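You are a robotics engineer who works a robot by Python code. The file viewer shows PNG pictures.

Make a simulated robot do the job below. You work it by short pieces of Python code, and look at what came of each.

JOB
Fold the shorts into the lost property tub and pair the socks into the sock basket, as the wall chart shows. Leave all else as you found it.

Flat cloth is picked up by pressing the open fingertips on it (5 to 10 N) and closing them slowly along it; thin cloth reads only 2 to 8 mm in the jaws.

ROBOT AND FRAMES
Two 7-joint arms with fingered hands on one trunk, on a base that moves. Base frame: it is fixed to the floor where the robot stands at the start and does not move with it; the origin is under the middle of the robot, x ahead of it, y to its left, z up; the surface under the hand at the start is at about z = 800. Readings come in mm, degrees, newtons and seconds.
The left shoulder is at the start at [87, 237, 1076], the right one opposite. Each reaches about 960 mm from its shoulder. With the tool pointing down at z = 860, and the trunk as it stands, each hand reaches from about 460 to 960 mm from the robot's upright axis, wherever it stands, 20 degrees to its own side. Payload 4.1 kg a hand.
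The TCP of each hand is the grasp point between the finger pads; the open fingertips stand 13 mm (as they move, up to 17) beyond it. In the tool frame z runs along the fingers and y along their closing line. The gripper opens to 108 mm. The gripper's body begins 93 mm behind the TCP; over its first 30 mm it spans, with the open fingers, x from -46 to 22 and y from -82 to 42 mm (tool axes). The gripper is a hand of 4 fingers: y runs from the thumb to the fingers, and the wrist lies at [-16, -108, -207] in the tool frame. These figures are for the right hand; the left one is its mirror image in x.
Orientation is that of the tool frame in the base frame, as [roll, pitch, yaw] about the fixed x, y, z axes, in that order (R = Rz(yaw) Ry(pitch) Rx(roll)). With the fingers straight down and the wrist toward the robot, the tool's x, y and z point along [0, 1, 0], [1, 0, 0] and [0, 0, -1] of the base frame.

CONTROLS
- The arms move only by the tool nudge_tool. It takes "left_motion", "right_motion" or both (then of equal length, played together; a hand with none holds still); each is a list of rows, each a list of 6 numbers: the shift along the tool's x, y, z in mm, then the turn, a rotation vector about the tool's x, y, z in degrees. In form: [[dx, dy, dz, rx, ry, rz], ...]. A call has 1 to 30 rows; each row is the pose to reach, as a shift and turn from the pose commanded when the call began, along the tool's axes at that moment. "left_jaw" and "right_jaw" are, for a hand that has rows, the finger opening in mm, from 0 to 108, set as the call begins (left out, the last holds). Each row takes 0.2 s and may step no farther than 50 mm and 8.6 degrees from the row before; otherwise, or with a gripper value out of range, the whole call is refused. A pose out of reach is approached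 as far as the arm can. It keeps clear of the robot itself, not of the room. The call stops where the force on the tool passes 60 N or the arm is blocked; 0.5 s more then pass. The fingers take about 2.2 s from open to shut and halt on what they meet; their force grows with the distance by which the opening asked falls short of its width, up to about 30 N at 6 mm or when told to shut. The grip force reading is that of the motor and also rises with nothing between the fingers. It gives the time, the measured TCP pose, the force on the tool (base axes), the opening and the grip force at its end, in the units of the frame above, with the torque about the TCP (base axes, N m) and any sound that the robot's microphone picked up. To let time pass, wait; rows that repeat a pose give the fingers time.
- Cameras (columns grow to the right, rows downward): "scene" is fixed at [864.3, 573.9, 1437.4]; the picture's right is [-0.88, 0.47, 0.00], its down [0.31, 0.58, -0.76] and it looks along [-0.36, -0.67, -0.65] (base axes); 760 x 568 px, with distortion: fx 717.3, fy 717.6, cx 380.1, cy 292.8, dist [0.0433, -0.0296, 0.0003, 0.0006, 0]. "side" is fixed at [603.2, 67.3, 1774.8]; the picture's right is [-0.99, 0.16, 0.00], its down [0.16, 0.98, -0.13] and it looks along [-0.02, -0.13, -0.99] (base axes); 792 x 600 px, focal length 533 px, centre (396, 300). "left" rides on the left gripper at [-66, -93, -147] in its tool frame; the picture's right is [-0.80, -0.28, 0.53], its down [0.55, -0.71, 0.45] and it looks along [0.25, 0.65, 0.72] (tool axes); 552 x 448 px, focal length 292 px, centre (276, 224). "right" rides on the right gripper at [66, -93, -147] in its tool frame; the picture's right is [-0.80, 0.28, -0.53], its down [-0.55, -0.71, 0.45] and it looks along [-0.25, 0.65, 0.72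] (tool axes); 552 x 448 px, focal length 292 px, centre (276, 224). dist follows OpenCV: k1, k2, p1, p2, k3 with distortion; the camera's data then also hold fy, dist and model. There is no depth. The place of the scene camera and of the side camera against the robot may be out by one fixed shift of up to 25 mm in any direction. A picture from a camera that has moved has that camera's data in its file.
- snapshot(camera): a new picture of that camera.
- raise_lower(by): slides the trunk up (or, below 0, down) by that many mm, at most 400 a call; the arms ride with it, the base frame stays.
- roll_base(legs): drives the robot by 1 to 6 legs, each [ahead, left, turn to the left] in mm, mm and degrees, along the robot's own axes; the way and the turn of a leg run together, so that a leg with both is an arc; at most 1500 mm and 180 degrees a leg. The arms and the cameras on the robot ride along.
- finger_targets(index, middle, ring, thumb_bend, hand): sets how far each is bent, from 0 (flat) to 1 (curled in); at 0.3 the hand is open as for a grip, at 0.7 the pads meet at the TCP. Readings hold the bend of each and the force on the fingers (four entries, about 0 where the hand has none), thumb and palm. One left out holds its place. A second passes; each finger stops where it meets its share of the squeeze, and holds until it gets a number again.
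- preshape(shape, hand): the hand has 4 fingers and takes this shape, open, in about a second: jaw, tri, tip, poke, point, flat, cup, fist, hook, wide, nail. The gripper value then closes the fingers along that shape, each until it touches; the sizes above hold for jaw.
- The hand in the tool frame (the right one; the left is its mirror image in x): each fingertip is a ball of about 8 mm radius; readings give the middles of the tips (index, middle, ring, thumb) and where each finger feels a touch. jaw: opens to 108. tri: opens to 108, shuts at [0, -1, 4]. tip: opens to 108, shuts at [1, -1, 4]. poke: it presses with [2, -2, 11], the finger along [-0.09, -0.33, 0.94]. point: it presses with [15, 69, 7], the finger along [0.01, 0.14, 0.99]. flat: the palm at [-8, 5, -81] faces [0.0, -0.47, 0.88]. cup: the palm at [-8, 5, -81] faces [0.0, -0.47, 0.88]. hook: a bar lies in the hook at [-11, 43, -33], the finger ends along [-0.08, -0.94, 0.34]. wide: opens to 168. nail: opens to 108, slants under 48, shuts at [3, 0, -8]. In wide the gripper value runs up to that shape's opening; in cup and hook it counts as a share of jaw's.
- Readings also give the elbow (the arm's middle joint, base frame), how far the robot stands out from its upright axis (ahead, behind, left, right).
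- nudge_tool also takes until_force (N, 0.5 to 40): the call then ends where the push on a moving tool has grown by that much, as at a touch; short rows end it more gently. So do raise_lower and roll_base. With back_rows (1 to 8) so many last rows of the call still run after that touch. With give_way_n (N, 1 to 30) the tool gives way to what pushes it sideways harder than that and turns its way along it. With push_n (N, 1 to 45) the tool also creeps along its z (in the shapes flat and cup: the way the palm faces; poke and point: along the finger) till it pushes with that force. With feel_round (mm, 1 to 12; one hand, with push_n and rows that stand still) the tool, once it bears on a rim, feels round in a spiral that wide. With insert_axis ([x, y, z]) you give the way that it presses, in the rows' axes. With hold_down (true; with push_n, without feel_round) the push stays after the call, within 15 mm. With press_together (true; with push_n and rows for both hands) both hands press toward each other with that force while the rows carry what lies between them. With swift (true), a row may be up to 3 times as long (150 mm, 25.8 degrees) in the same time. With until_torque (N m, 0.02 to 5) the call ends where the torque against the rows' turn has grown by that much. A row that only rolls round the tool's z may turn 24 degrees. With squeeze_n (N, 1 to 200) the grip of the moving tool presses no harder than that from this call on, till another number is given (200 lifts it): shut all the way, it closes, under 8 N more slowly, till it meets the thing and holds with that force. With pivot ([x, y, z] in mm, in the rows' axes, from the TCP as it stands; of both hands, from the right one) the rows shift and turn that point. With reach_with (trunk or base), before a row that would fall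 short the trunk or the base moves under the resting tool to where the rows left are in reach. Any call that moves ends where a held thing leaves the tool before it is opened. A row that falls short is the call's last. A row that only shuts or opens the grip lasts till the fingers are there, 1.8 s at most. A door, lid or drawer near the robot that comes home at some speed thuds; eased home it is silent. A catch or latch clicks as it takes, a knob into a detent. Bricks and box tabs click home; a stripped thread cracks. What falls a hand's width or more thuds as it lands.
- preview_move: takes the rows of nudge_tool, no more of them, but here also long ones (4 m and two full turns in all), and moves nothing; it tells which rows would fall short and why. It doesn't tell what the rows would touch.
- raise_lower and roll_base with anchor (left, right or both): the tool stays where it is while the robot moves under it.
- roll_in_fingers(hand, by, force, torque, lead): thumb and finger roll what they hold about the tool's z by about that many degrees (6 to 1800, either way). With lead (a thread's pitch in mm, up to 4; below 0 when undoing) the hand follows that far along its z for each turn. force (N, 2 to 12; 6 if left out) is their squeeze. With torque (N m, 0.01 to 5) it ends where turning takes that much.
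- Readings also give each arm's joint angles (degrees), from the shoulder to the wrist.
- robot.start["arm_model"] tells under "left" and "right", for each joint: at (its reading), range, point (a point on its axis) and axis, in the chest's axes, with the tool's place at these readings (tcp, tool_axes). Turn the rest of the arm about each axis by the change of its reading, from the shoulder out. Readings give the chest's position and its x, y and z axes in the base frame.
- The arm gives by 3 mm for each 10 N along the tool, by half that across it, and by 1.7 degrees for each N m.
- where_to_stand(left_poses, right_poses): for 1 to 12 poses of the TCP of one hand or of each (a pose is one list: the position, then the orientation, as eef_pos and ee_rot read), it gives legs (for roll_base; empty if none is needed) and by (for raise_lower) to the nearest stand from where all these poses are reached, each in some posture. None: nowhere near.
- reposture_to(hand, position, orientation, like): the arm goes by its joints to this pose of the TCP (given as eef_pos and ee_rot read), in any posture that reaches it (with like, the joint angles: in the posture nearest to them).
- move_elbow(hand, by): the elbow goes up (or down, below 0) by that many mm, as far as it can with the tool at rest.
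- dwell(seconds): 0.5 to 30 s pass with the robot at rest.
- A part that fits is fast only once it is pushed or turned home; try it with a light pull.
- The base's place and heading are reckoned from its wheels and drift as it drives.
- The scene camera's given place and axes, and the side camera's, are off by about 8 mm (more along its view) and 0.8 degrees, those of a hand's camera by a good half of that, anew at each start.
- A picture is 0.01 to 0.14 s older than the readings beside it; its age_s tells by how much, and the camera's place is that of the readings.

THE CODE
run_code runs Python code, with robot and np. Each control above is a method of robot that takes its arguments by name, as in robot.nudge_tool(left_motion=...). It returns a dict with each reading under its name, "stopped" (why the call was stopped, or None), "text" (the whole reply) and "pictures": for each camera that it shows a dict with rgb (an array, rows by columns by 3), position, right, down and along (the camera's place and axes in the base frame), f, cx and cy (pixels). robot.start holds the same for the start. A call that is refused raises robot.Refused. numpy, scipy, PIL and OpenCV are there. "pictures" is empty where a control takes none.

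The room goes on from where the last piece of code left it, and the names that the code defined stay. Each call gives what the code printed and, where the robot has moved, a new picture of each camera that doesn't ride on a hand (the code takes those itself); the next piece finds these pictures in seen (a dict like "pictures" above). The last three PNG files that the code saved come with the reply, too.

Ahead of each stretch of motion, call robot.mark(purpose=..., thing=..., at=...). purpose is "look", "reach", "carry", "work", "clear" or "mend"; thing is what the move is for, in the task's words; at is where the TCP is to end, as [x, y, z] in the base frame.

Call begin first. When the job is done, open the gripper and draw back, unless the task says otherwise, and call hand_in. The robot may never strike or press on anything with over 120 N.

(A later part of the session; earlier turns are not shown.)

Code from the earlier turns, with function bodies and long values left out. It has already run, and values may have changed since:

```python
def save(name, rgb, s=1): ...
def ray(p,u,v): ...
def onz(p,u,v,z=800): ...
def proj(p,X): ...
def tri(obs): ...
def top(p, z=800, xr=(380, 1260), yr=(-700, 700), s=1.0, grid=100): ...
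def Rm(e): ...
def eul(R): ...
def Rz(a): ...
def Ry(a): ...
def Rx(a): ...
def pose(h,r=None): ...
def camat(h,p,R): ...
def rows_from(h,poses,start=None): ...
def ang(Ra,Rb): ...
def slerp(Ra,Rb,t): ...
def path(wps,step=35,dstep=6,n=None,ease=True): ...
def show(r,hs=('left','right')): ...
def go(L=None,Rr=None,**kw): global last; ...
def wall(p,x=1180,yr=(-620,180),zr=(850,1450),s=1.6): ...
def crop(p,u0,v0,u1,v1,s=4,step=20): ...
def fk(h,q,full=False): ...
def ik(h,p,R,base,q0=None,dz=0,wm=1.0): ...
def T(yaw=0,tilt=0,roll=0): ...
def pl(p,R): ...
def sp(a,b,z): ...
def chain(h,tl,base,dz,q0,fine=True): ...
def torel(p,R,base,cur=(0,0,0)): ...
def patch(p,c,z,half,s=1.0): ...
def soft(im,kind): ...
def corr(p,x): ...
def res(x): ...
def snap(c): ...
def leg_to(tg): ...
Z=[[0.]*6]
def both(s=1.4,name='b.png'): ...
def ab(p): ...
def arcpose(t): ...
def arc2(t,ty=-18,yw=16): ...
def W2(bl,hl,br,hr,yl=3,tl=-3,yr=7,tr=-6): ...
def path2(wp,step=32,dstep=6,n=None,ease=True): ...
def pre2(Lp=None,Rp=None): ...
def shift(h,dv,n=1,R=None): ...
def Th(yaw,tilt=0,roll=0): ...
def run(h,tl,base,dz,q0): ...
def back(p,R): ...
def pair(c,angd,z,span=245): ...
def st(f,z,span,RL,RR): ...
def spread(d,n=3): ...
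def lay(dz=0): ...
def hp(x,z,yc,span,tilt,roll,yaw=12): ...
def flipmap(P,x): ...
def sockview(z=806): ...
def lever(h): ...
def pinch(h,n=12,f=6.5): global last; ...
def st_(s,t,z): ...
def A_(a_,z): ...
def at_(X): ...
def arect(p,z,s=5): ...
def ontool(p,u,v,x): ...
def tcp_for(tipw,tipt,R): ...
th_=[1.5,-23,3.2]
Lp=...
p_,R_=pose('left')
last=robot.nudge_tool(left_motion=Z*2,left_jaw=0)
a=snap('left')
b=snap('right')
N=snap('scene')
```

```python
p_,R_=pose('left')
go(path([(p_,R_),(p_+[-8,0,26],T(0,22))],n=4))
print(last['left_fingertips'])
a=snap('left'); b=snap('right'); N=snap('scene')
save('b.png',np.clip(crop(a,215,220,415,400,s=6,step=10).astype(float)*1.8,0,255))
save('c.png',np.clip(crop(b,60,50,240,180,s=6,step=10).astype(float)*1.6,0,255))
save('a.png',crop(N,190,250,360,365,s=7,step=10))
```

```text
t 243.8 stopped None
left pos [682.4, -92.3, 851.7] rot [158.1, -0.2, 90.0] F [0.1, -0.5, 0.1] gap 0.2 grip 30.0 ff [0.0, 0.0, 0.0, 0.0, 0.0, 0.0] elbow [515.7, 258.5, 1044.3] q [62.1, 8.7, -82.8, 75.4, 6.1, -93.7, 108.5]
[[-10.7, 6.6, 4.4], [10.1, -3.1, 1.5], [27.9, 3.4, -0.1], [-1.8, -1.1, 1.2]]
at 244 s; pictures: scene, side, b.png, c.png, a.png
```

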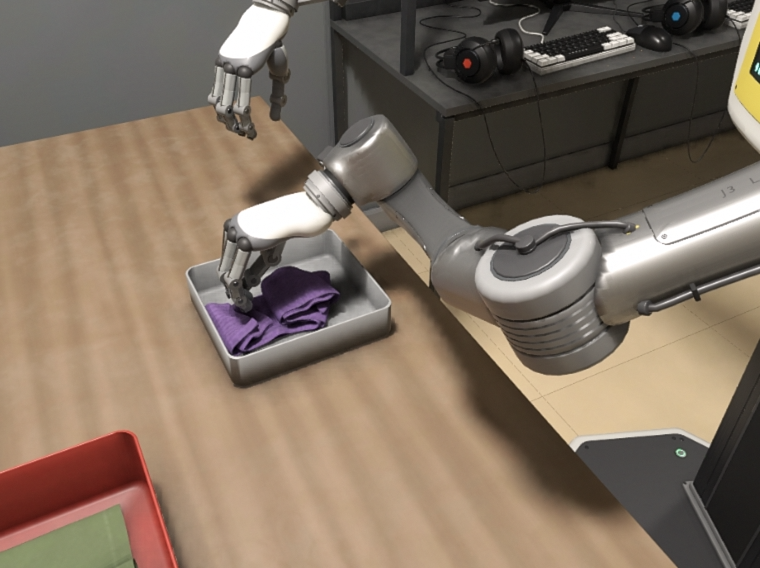

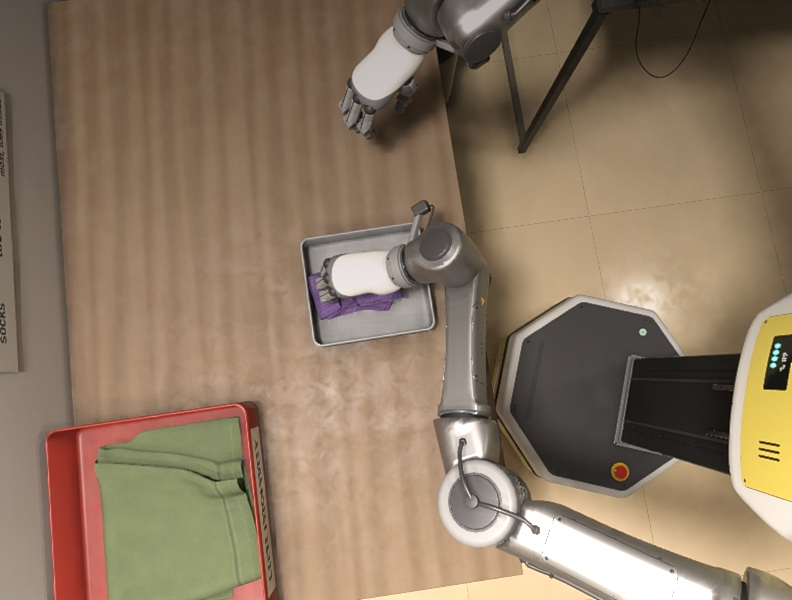

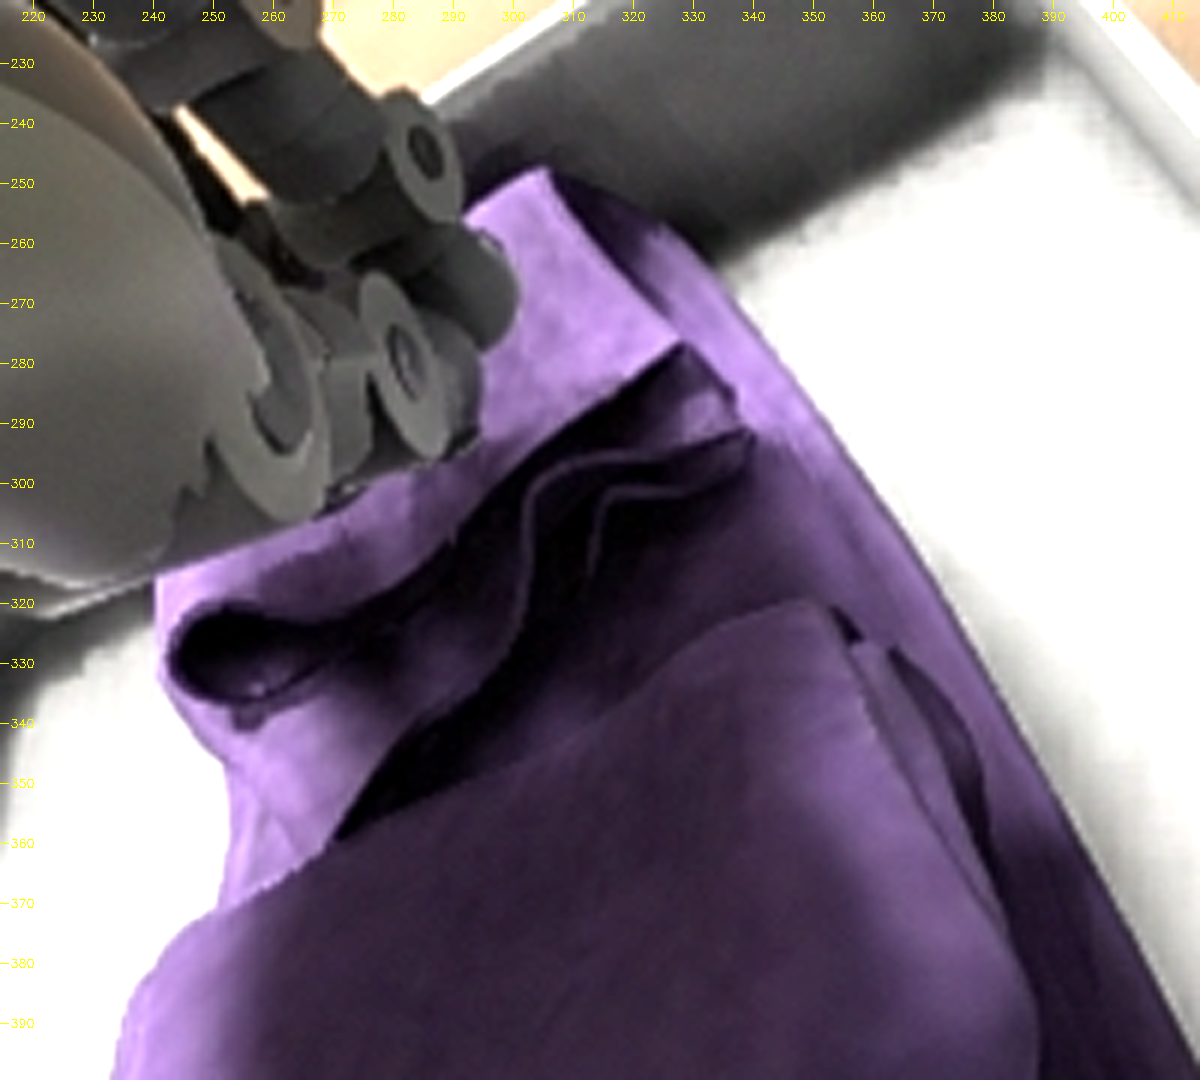

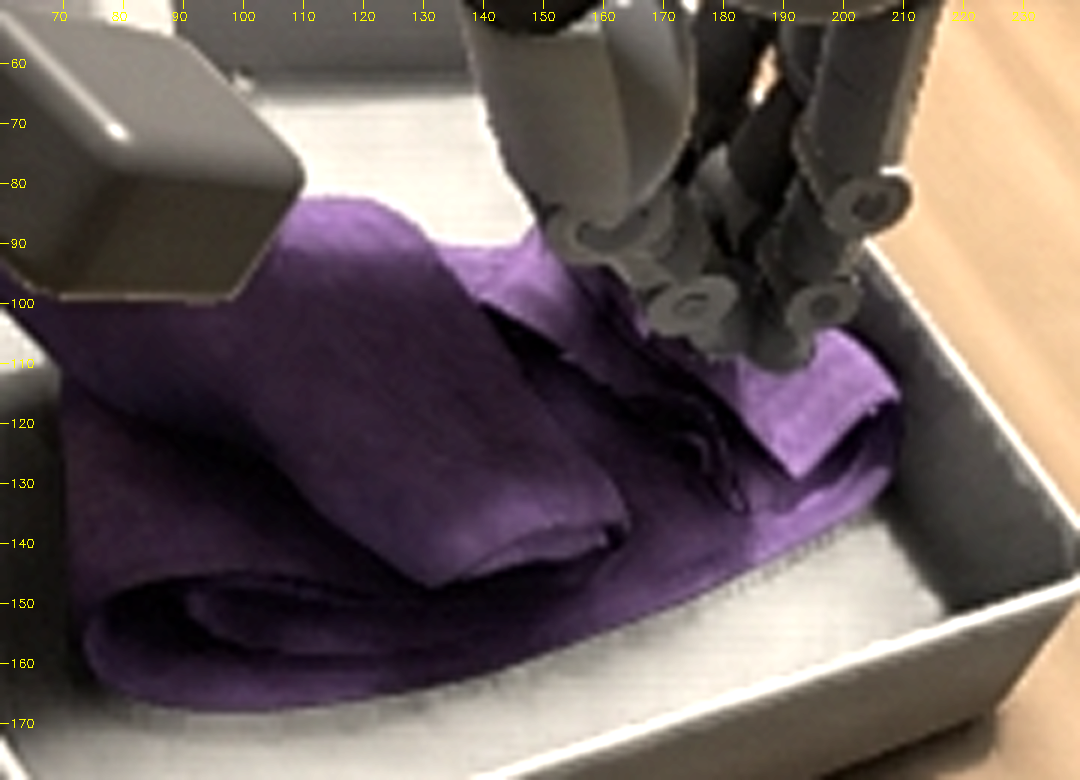

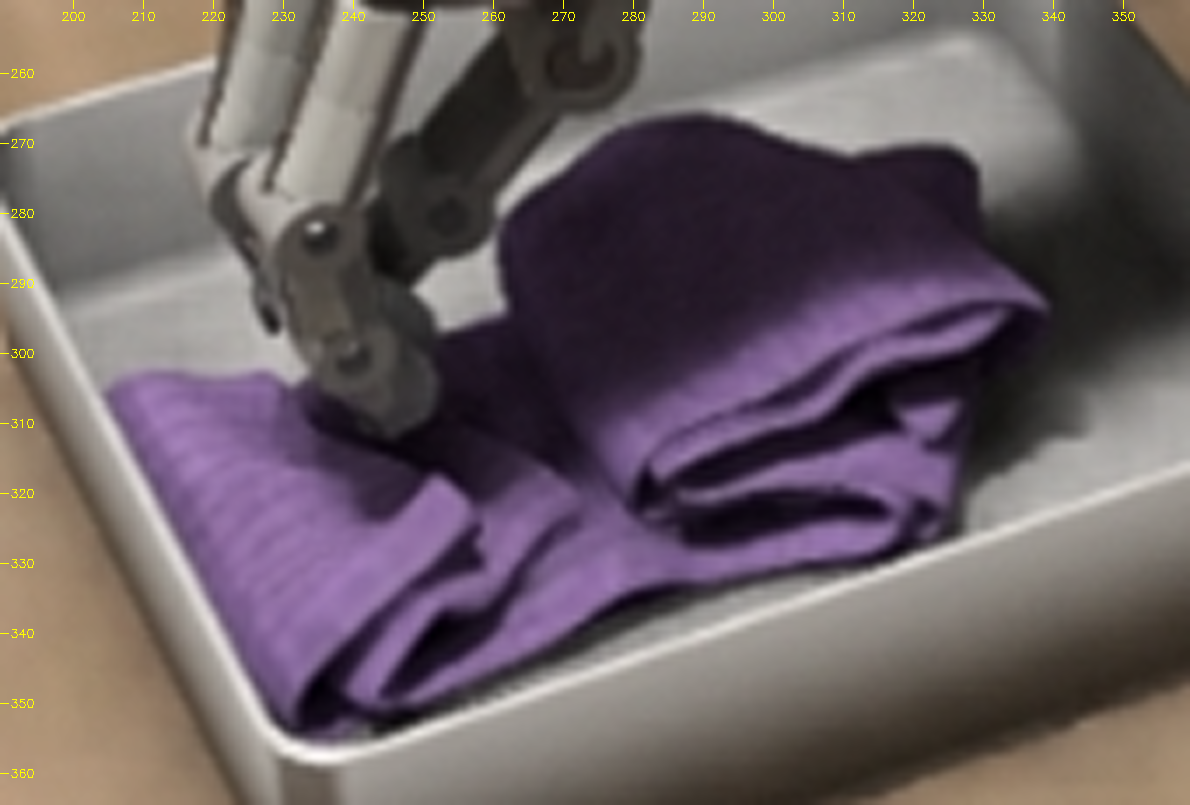

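```python
save('b.png',np.clip(crop(a,235,260,355,370,s=9,step=10).astype(float)*3.2,0,255))
save('c.png',np.clip(crop(b,130,80,220,155,s=12,step=10).astype(float)*3.0,0,255))
for nm,ob in [('up R',[(a,340,292),(b,183,135)]),('up lip1 top',[(a,307,298),(b,174,117)]),('up lip2 top',[(a,316,302),(b,174,122)]),('up left',[(a,271,358),(b,140,101),(N,272,323)]),('up mid',[(a,298,332),(b,160,114)]),
              ('low R',[(a,328,277),(b,192,128)]),('low fold R',[(a,305,248),(b,209,116)]),('crease R',[(a,351,320),(b,162,137)])]:
    X,e=tri(ob); print(nm,X.round(),e)
S=snap('side'); save('a.png',top(S,z=825,xr=(540,760),yr=(-150,-10),s=5,grid=20))
```

```text
up R [ 679. -124.  823.] [0.0, 0.0]
up lip1 top [ 671. -108.  840.] [0.1, 0.1]
up lip2 top [ 671. -110.  833.] [0.1, 0.1]
up left [661. -63. 819.] [2.6, 1.3, 1.4]
up mid [671. -87. 821.] [0.8, 0.8]
low R [ 694. -120.  826.] [0.7, 0.7]
low fold R [ 724. -114.  836.] [0.1, 0.1]
crease R [ 641. -129.  839.] [1.0, 1.0]
at 246 s; pictures: b.png, c.png, a.png
```

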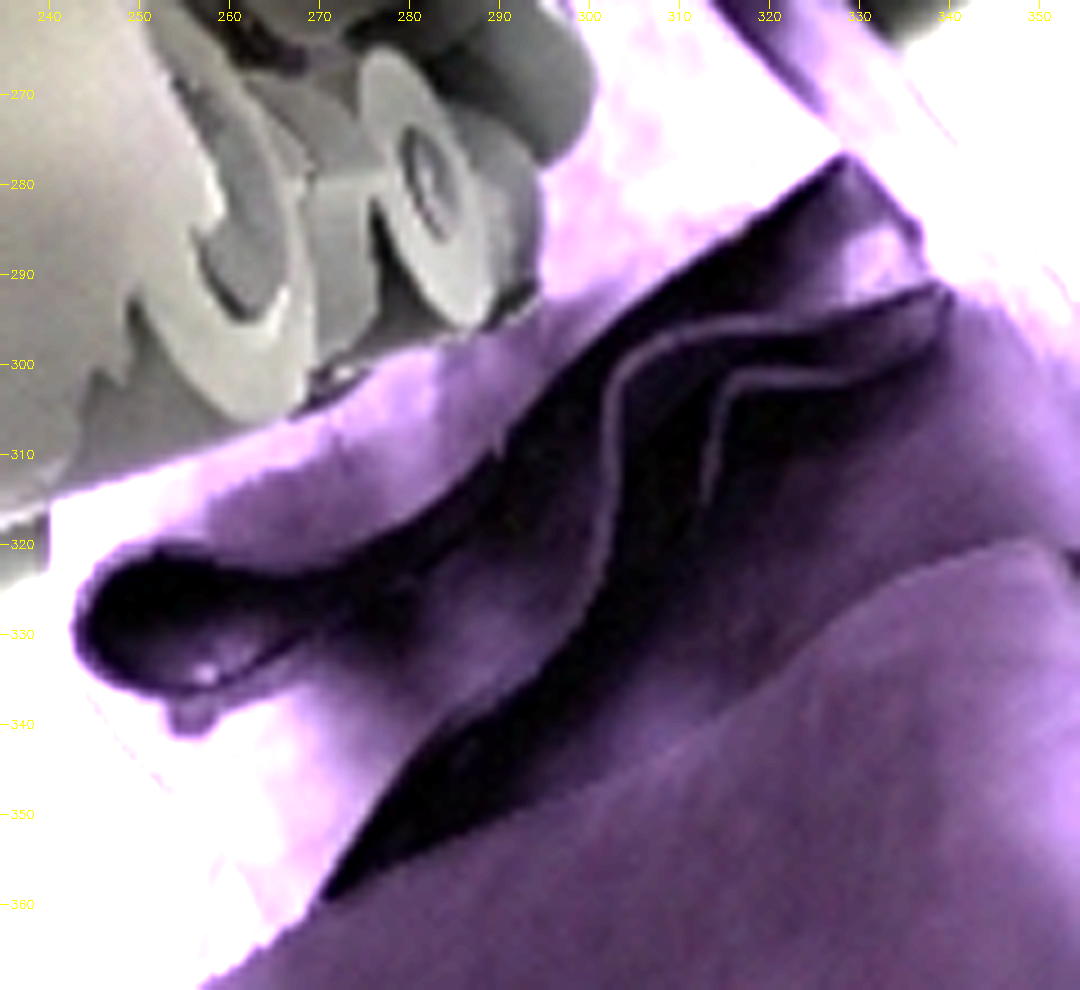

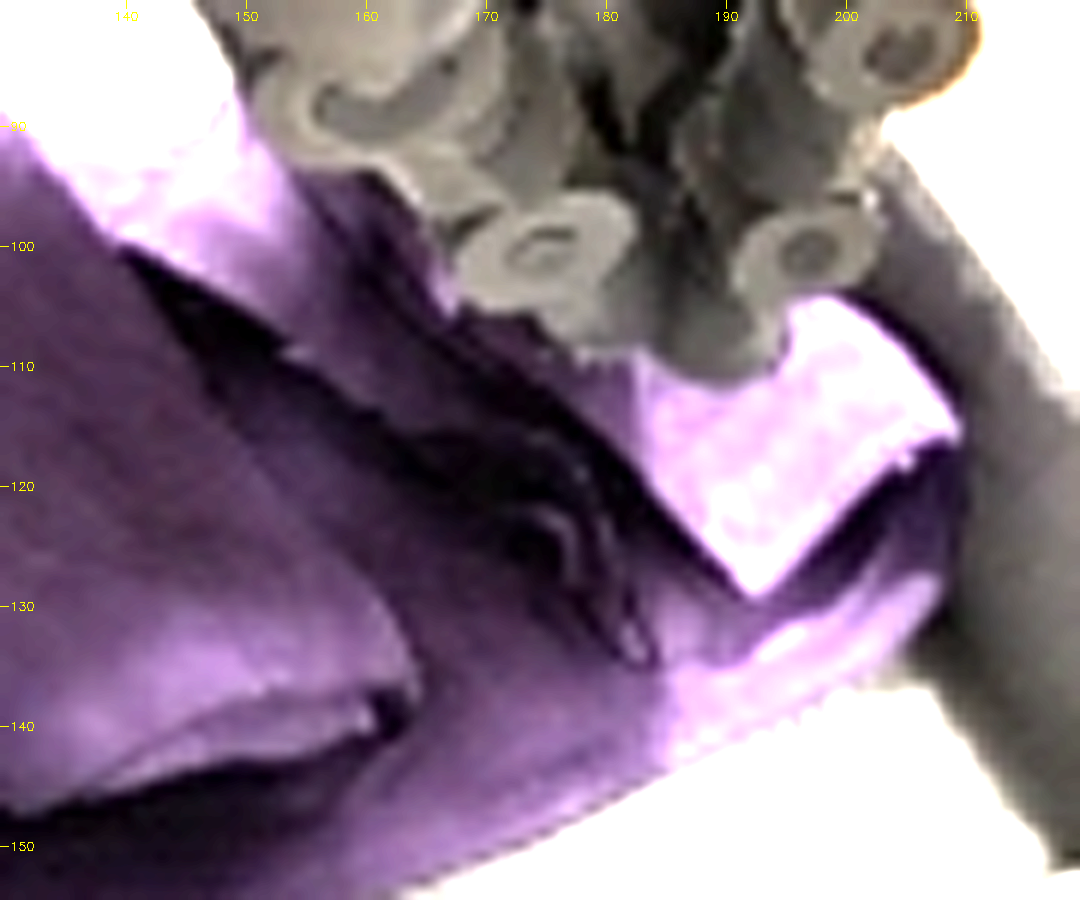

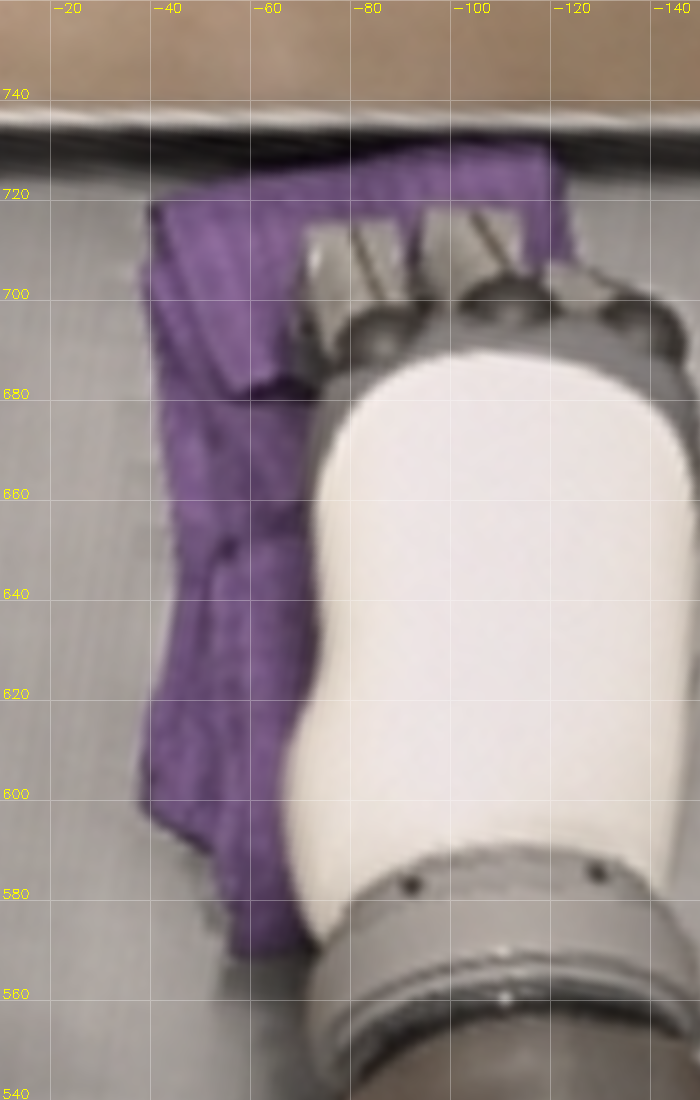

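```python
th_=[3,-37,3]
wp=[pose('left')]+[(tcp_for([x_,y_,z_],th_,T(0,t_)),T(0,t_)) for x_,y_,z_,t_ in [(654,-102,848,26),(657,-108,838,28),(659,-108,820,31),(670,-108,819,37),(681,-107,822,41)]]
Lp=path(wp,step=8,dstep=4)
print(len(Lp))
for p_,R_ in Lp: print((p_+R_@np.array(th_)).round(),(p_+R_@np.array([9,37,5])).round())
if pre2(Lp):
    robot.mark(purpose='mend',thing='socks',at=[float(x) for x in wp[-1][0]])
    go(Lp,left_jaw=58)
    p_,R_=pose('left'); print([ (p_+R_@np.array(t_)).round() for t_ in last['left_fingertips']])
    a=snap('left'); b=snap('right'); N=snap('scene')
    save('b.png',np.clip(crop(a,215,220,415,400,s=6,step=10).astype(float)*2,0,255))
    save('c.png',np.clip(crop(b,80,60,240,180,s=7,step=10).astype(float)*1.9,0,255))
    save('a.png',crop(N,190,250,360,365,s=7,step=10))
```

```text
11
[650. -93. 842.] [719. -87. 869.]
[652. -96. 846.] [720. -90. 875.]
[ 653. -100.  848.] [721. -94. 878.]
[ 655. -104.  846.] [722. -98. 877.]
[ 657. -108.  838.] [ 723. -102.  871.]
[ 658. -108.  828.] [ 723. -102.  862.]
[ 659. -108.  820.] [ 723. -102.  856.]
[ 663. -108.  819.] [ 726. -102.  859.]
[ 670. -108.  819.] [ 730. -102.  862.]
[ 675. -108.  820.] [ 734. -102.  865.]
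[ 681. -107.  822.] [ 738. -101.  869.]
every row is in reach
t 250.9 stopped None
left pos [708.0, -112.1, 850.5] rot [139.1, 0.4, 90.2] F [-0.4, -0.6, -0.1] gap 57.2 grip 0.1 ff [0.1, 0.0, 0.1, 0.1, 0.0, 0.0] elbow [485.8, 228.7, 1038.0] q [62.4, 2.5, -93.2, 60.0, -6.9, -92.0, 118.0]
[array([ 738., -121.,  870.]), array([ 739., -103.,  871.]), array([736., -84., 875.]), array([ 681., -109.,  824.])]
at 251 s; pictures: scene, side, b.png, c.png, a.png
```

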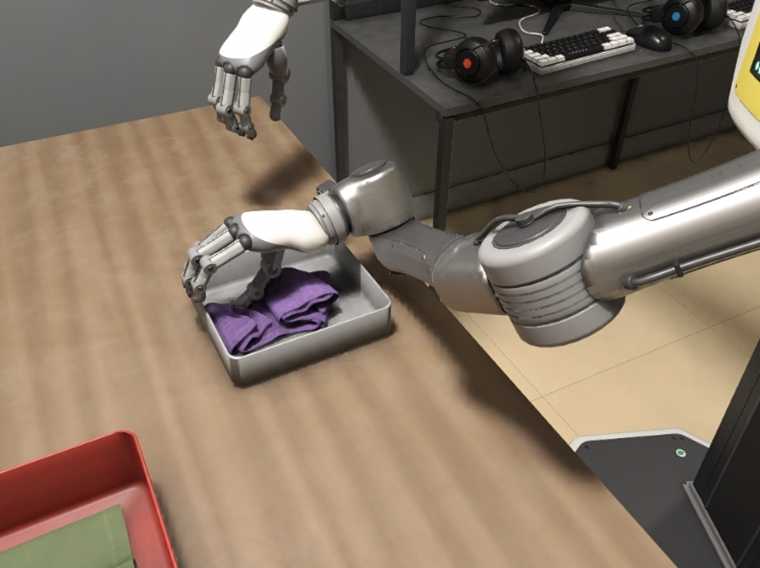

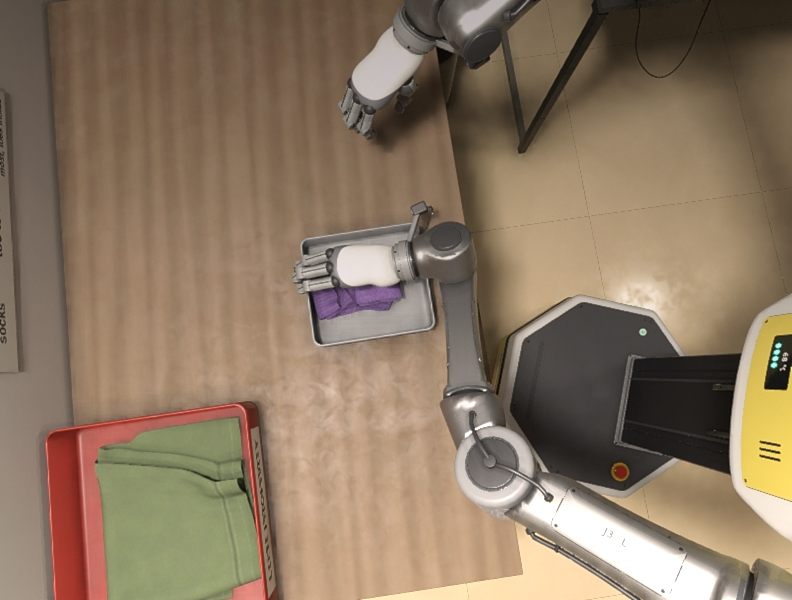

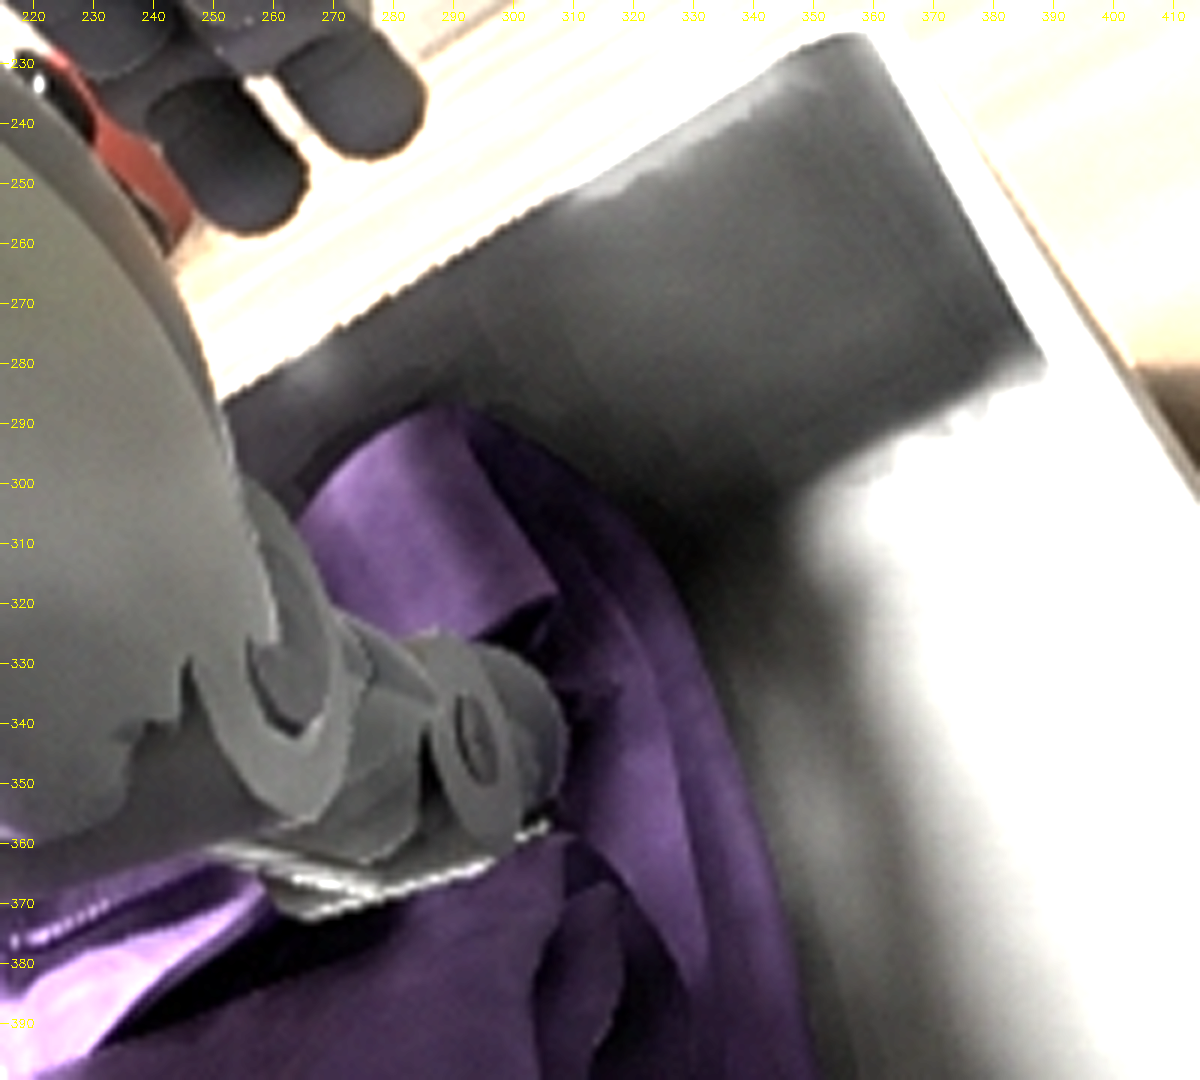

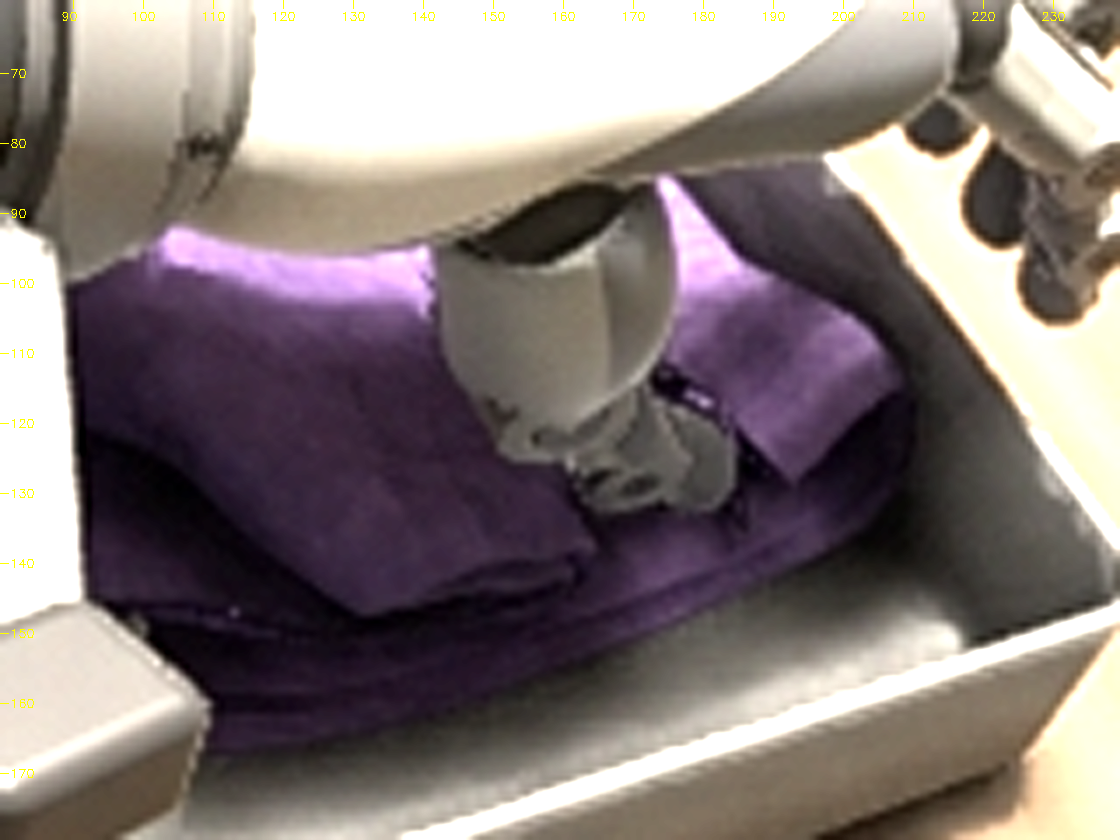

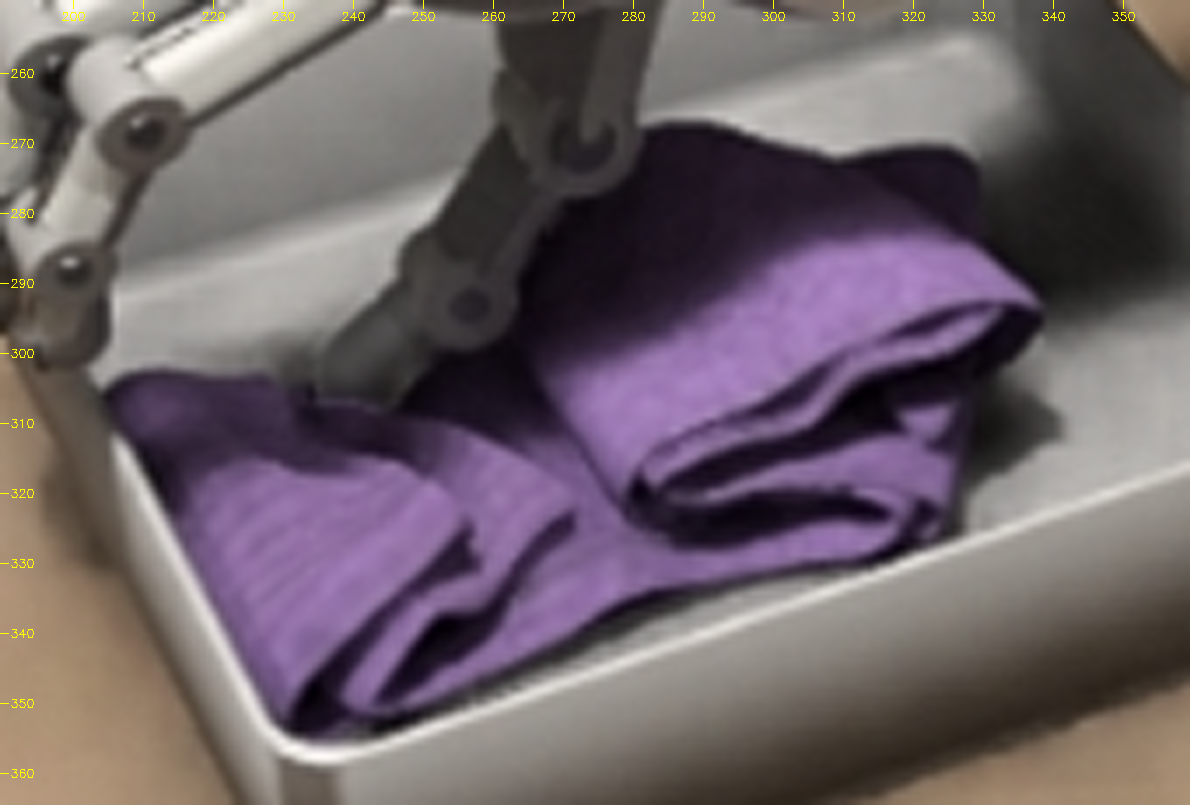

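```python
th_=list(last['left_fingertips'][3])
wp=[pose('left')]+[(tcp_for([x_,y_,z_],th_,T(0,t_)),T(0,t_)) for x_,y_,z_,t_ in [(679,-107,817,41),(688,-106,816.5,42),(697,-105,818,43),(702,-102,827,43),(703,-99,836,42)]]
Lp=path(wp,step=6,dstep=4,ease=False)
print(len(Lp))
if pre2(Lp):
    robot.mark(purpose='work',thing='socks',at=[float(x) for x in wp[-1][0]])
    go(Lp)
    p_,R_=pose('left'); print([ (p_+R_@np.array(t_)).round() for t_ in last['left_fingertips']])
    a=snap('left'); b=snap('right'); N=snap('scene')
    save('b.png',np.clip(crop(a,185,220,385,400,s=6,step=10).astype(float)*2,0,255))
    save('c.png',np.clip(crop(b,100,60,260,180,s=7,step=10).astype(float)*1.9,0,255))
    save('a.png',crop(N,180,250,350,365,s=7,step=10))
```

```text
8
every row is in reach
t 252.8 stopped None
left pos [728.5, -103.2, 864.9] rot [137.4, 0.1, 89.6] F [-0.2, 0.4, -0.2] gap 57.4 grip 0.1 ff [0.0, 0.0, 0.0, 0.0, 0.0, 0.0] elbow [502.4, 241.0, 1045.7] q [64.0, 5.3, -93.8, 61.8, -6.9, -91.4, 117.8]
[array([ 758., -112.,  886.]), array([759., -95., 886.]), array([756., -76., 890.]), array([ 703., -100.,  837.])]
at 253 s; pictures: scene, side, b.png, c.png, a.png
```

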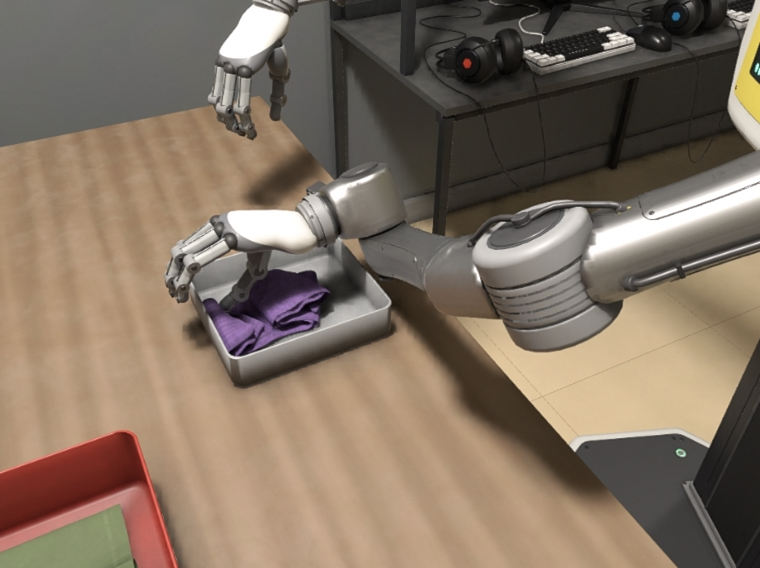

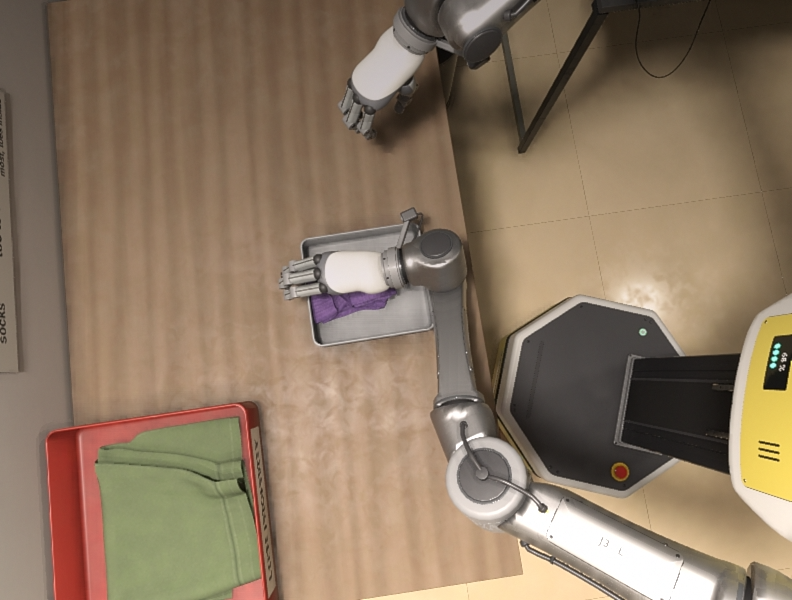

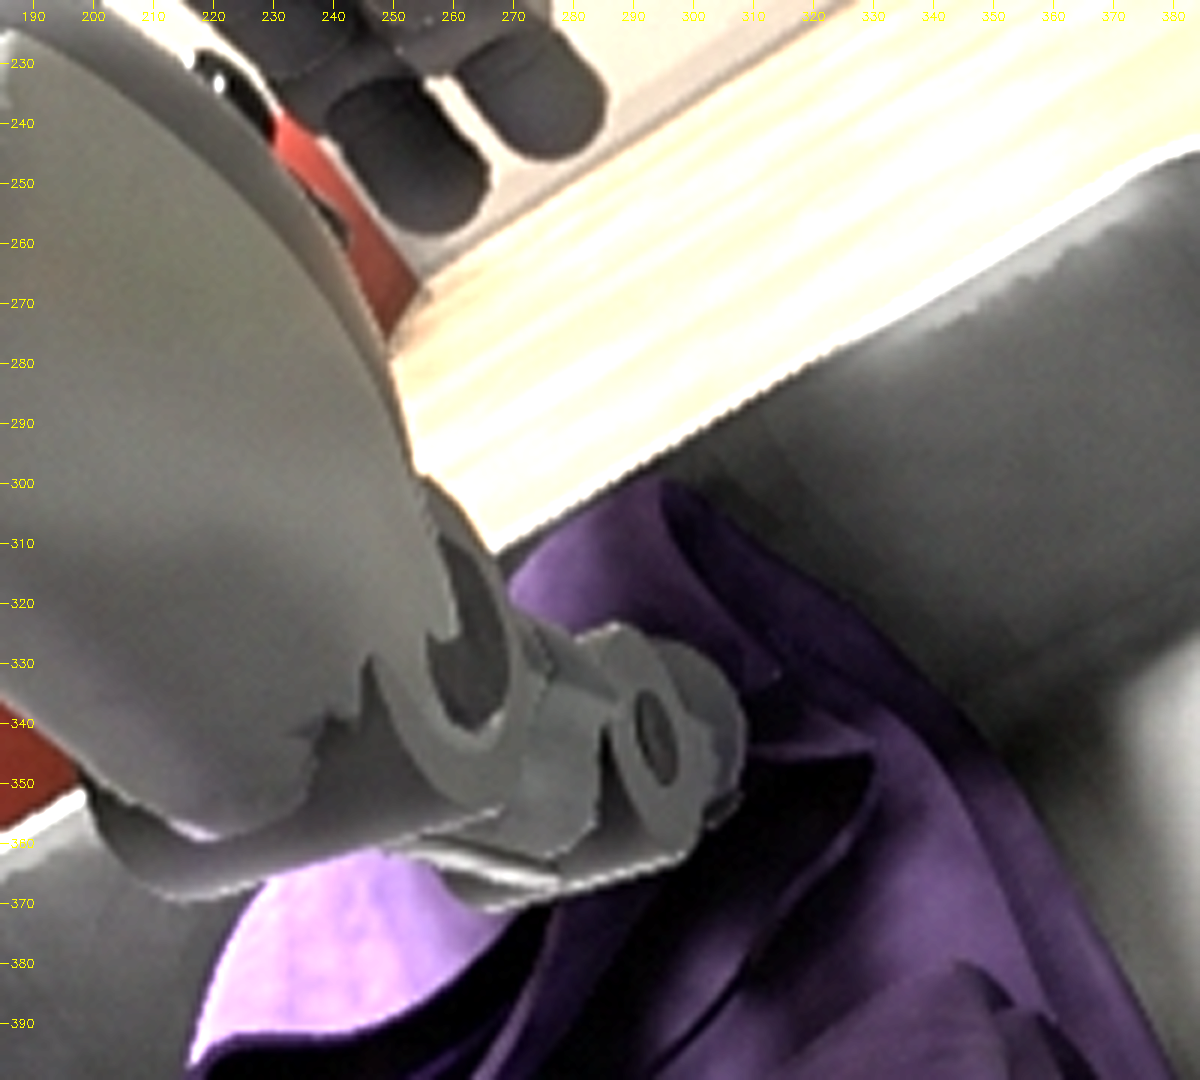

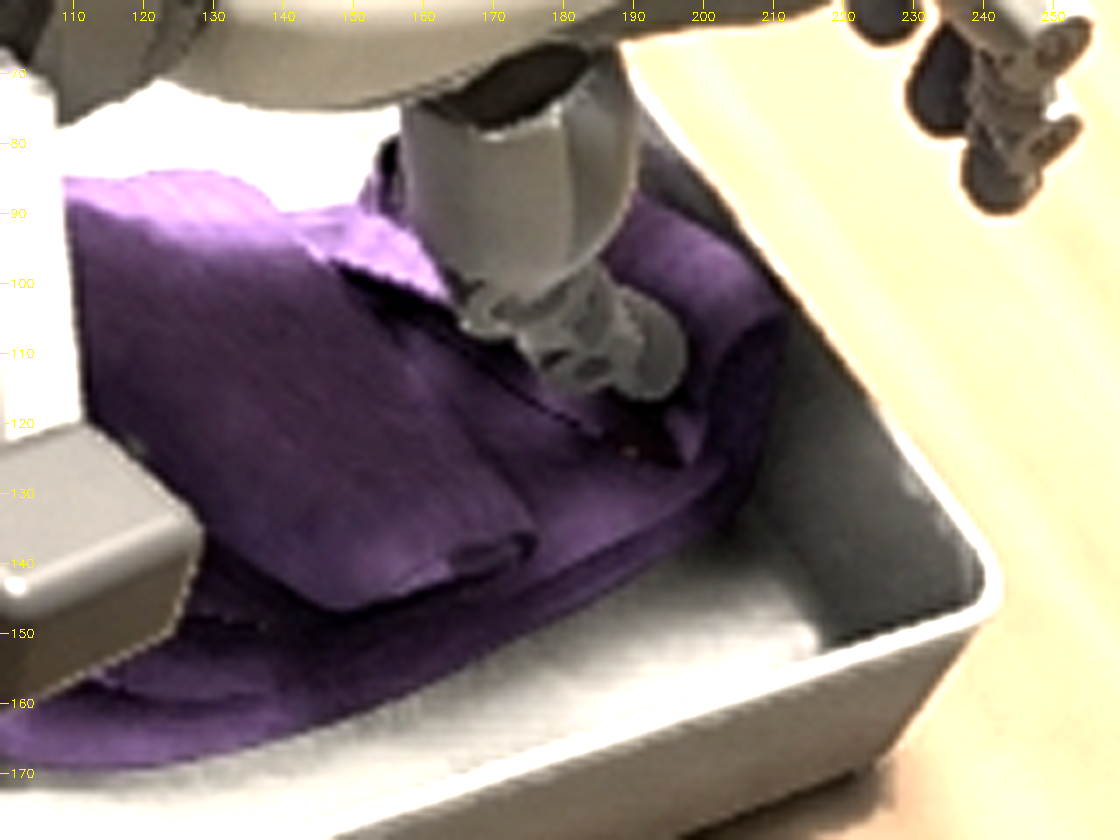

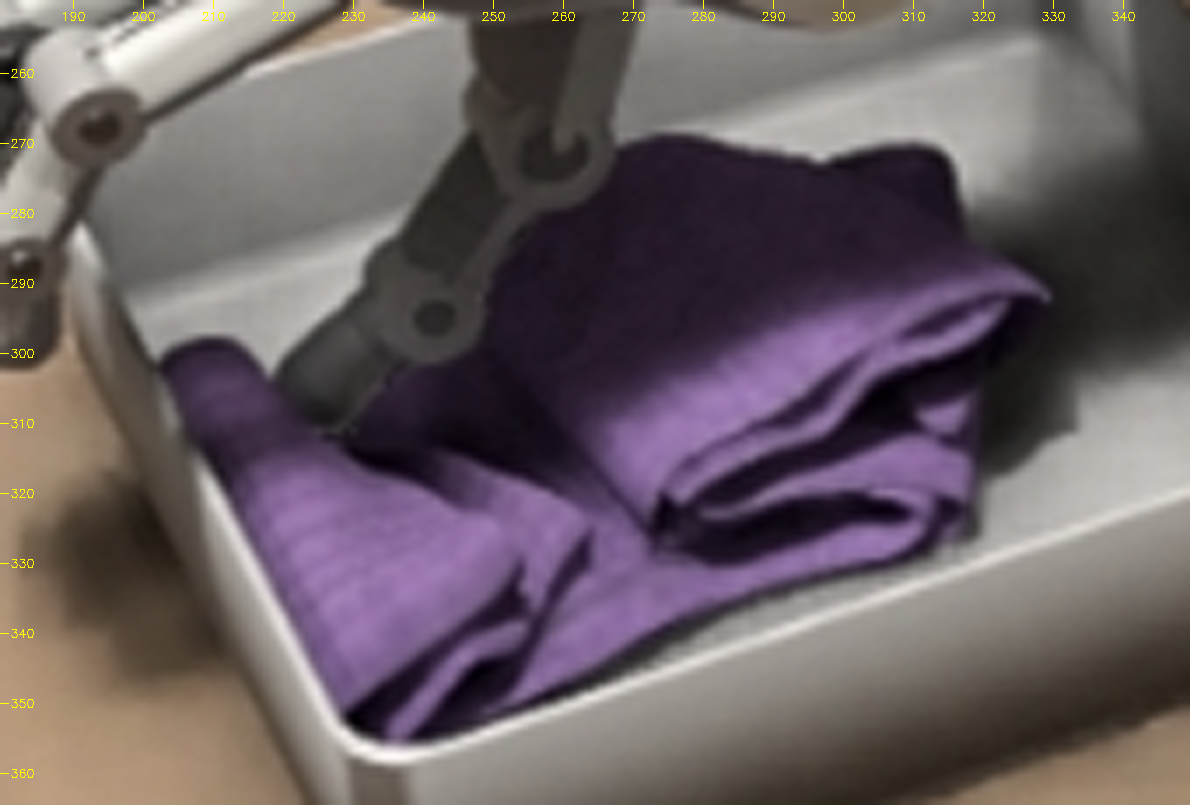

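```python
th_=list(last['left_fingertips'][3])
wp=[pose('left')]+[(tcp_for([x_,y_,z_],th_,T(0,t_)),T(0,t_)) for x_,y_,z_,t_ in [(690,-97,848,40),(655,-90,860,34),(634,-87,854,30)]]
Lp=path(wp,step=16,dstep=4)
robot.mark(purpose='mend',thing='socks',at=[620.,-90.,850.])
go(Lp)
go(path([pose('left'),(tcp_for([633,-87,824],th_,T(0,30)),T(0,30))],n=4,ease=False),until_force=2.5)
p_,R_=pose('left'); print('thumb',p_+R_@np.array(last['left_fingertips'][3]))
Lp=path([(p_,R_),(p_+[-6,0,-1],R_),(p_+[-43,0,-1],T(0,28))],n=6)
Lp=[(q+np.array([0,0,-1.1*(k+1)/6]),R) for k,(q,R) in enumerate(Lp)]
if pre2(Lp):
    go(Lp)
    p_,R_=pose('left'); print('thumb',p_+R_@np.array(last['left_fingertips'][3]))
    last=robot.dwell(seconds=0.5) if False else last
    a=snap('left'); b=snap('right'); N=snap('scene')
    save('b.png',np.clip(crop(a,200,180,420,400,s=5,step=10).astype(float)*1.7,0,255))
    save('c.png',np.clip(crop(b,20,50,250,180,s=5,step=10).astype(float)*1.6,0,255))
    save('a.png',crop(N,190,245,370,365,s=7,step=10))
```

```text
t 254.5 stopped None
left pos [665.2, -91.6, 873.6] rot [150.2, -0.2, 90.0] F [-0.3, -0.5, 0.7] gap 57.4 grip 0.0 ff [0.0, 0.1, 0.1, 0.0, 0.1, 0.1] elbow [515.7, 259.8, 1047.1] q [62.4, 8.4, -86.3, 78.9, 0.1, -100.0, 111.2]
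t 256.4 stopped stopped in row 4 (left hand): the force on the tool changed by as much as was asked; the commanded pose now lies on the row's line, as far along as the tool got
left pos [663.6, -91.5, 848.3] rot [150.3, -0.3, 90.1] F [-0.6, 0.4, 3.4] gap 57.1 grip 0.0 ff [0.0, 0.0, 0.0, 0.1, 0.1, 0.1] elbow [507.5, 259.4, 1035.6] q [61.2, 7.4, -88.3, 76.0, -0.2, -98.1, 113.2]
thumb [633.30037795 -87.54739033 828.16396811]
every row is in reach
t 258.0 stopped None
left pos [620.1, -89.6, 847.8] rot [152.0, 0.4, 89.9] F [0.8, 0.7, 2.6] gap 57.3 grip 0.1 ff [0.0, 0.0, 0.0, 0.0, 0.0, 0.0] elbow [495.8, 260.4, 1022.6] q [58.9, 6.2, -87.4, 81.0, -1.6, -103.3, 113.1]
thumb [588.84736028 -84.98532127 827.74838533]
at 258 s; pictures: scene, side, b.png, c.png, a.png
```

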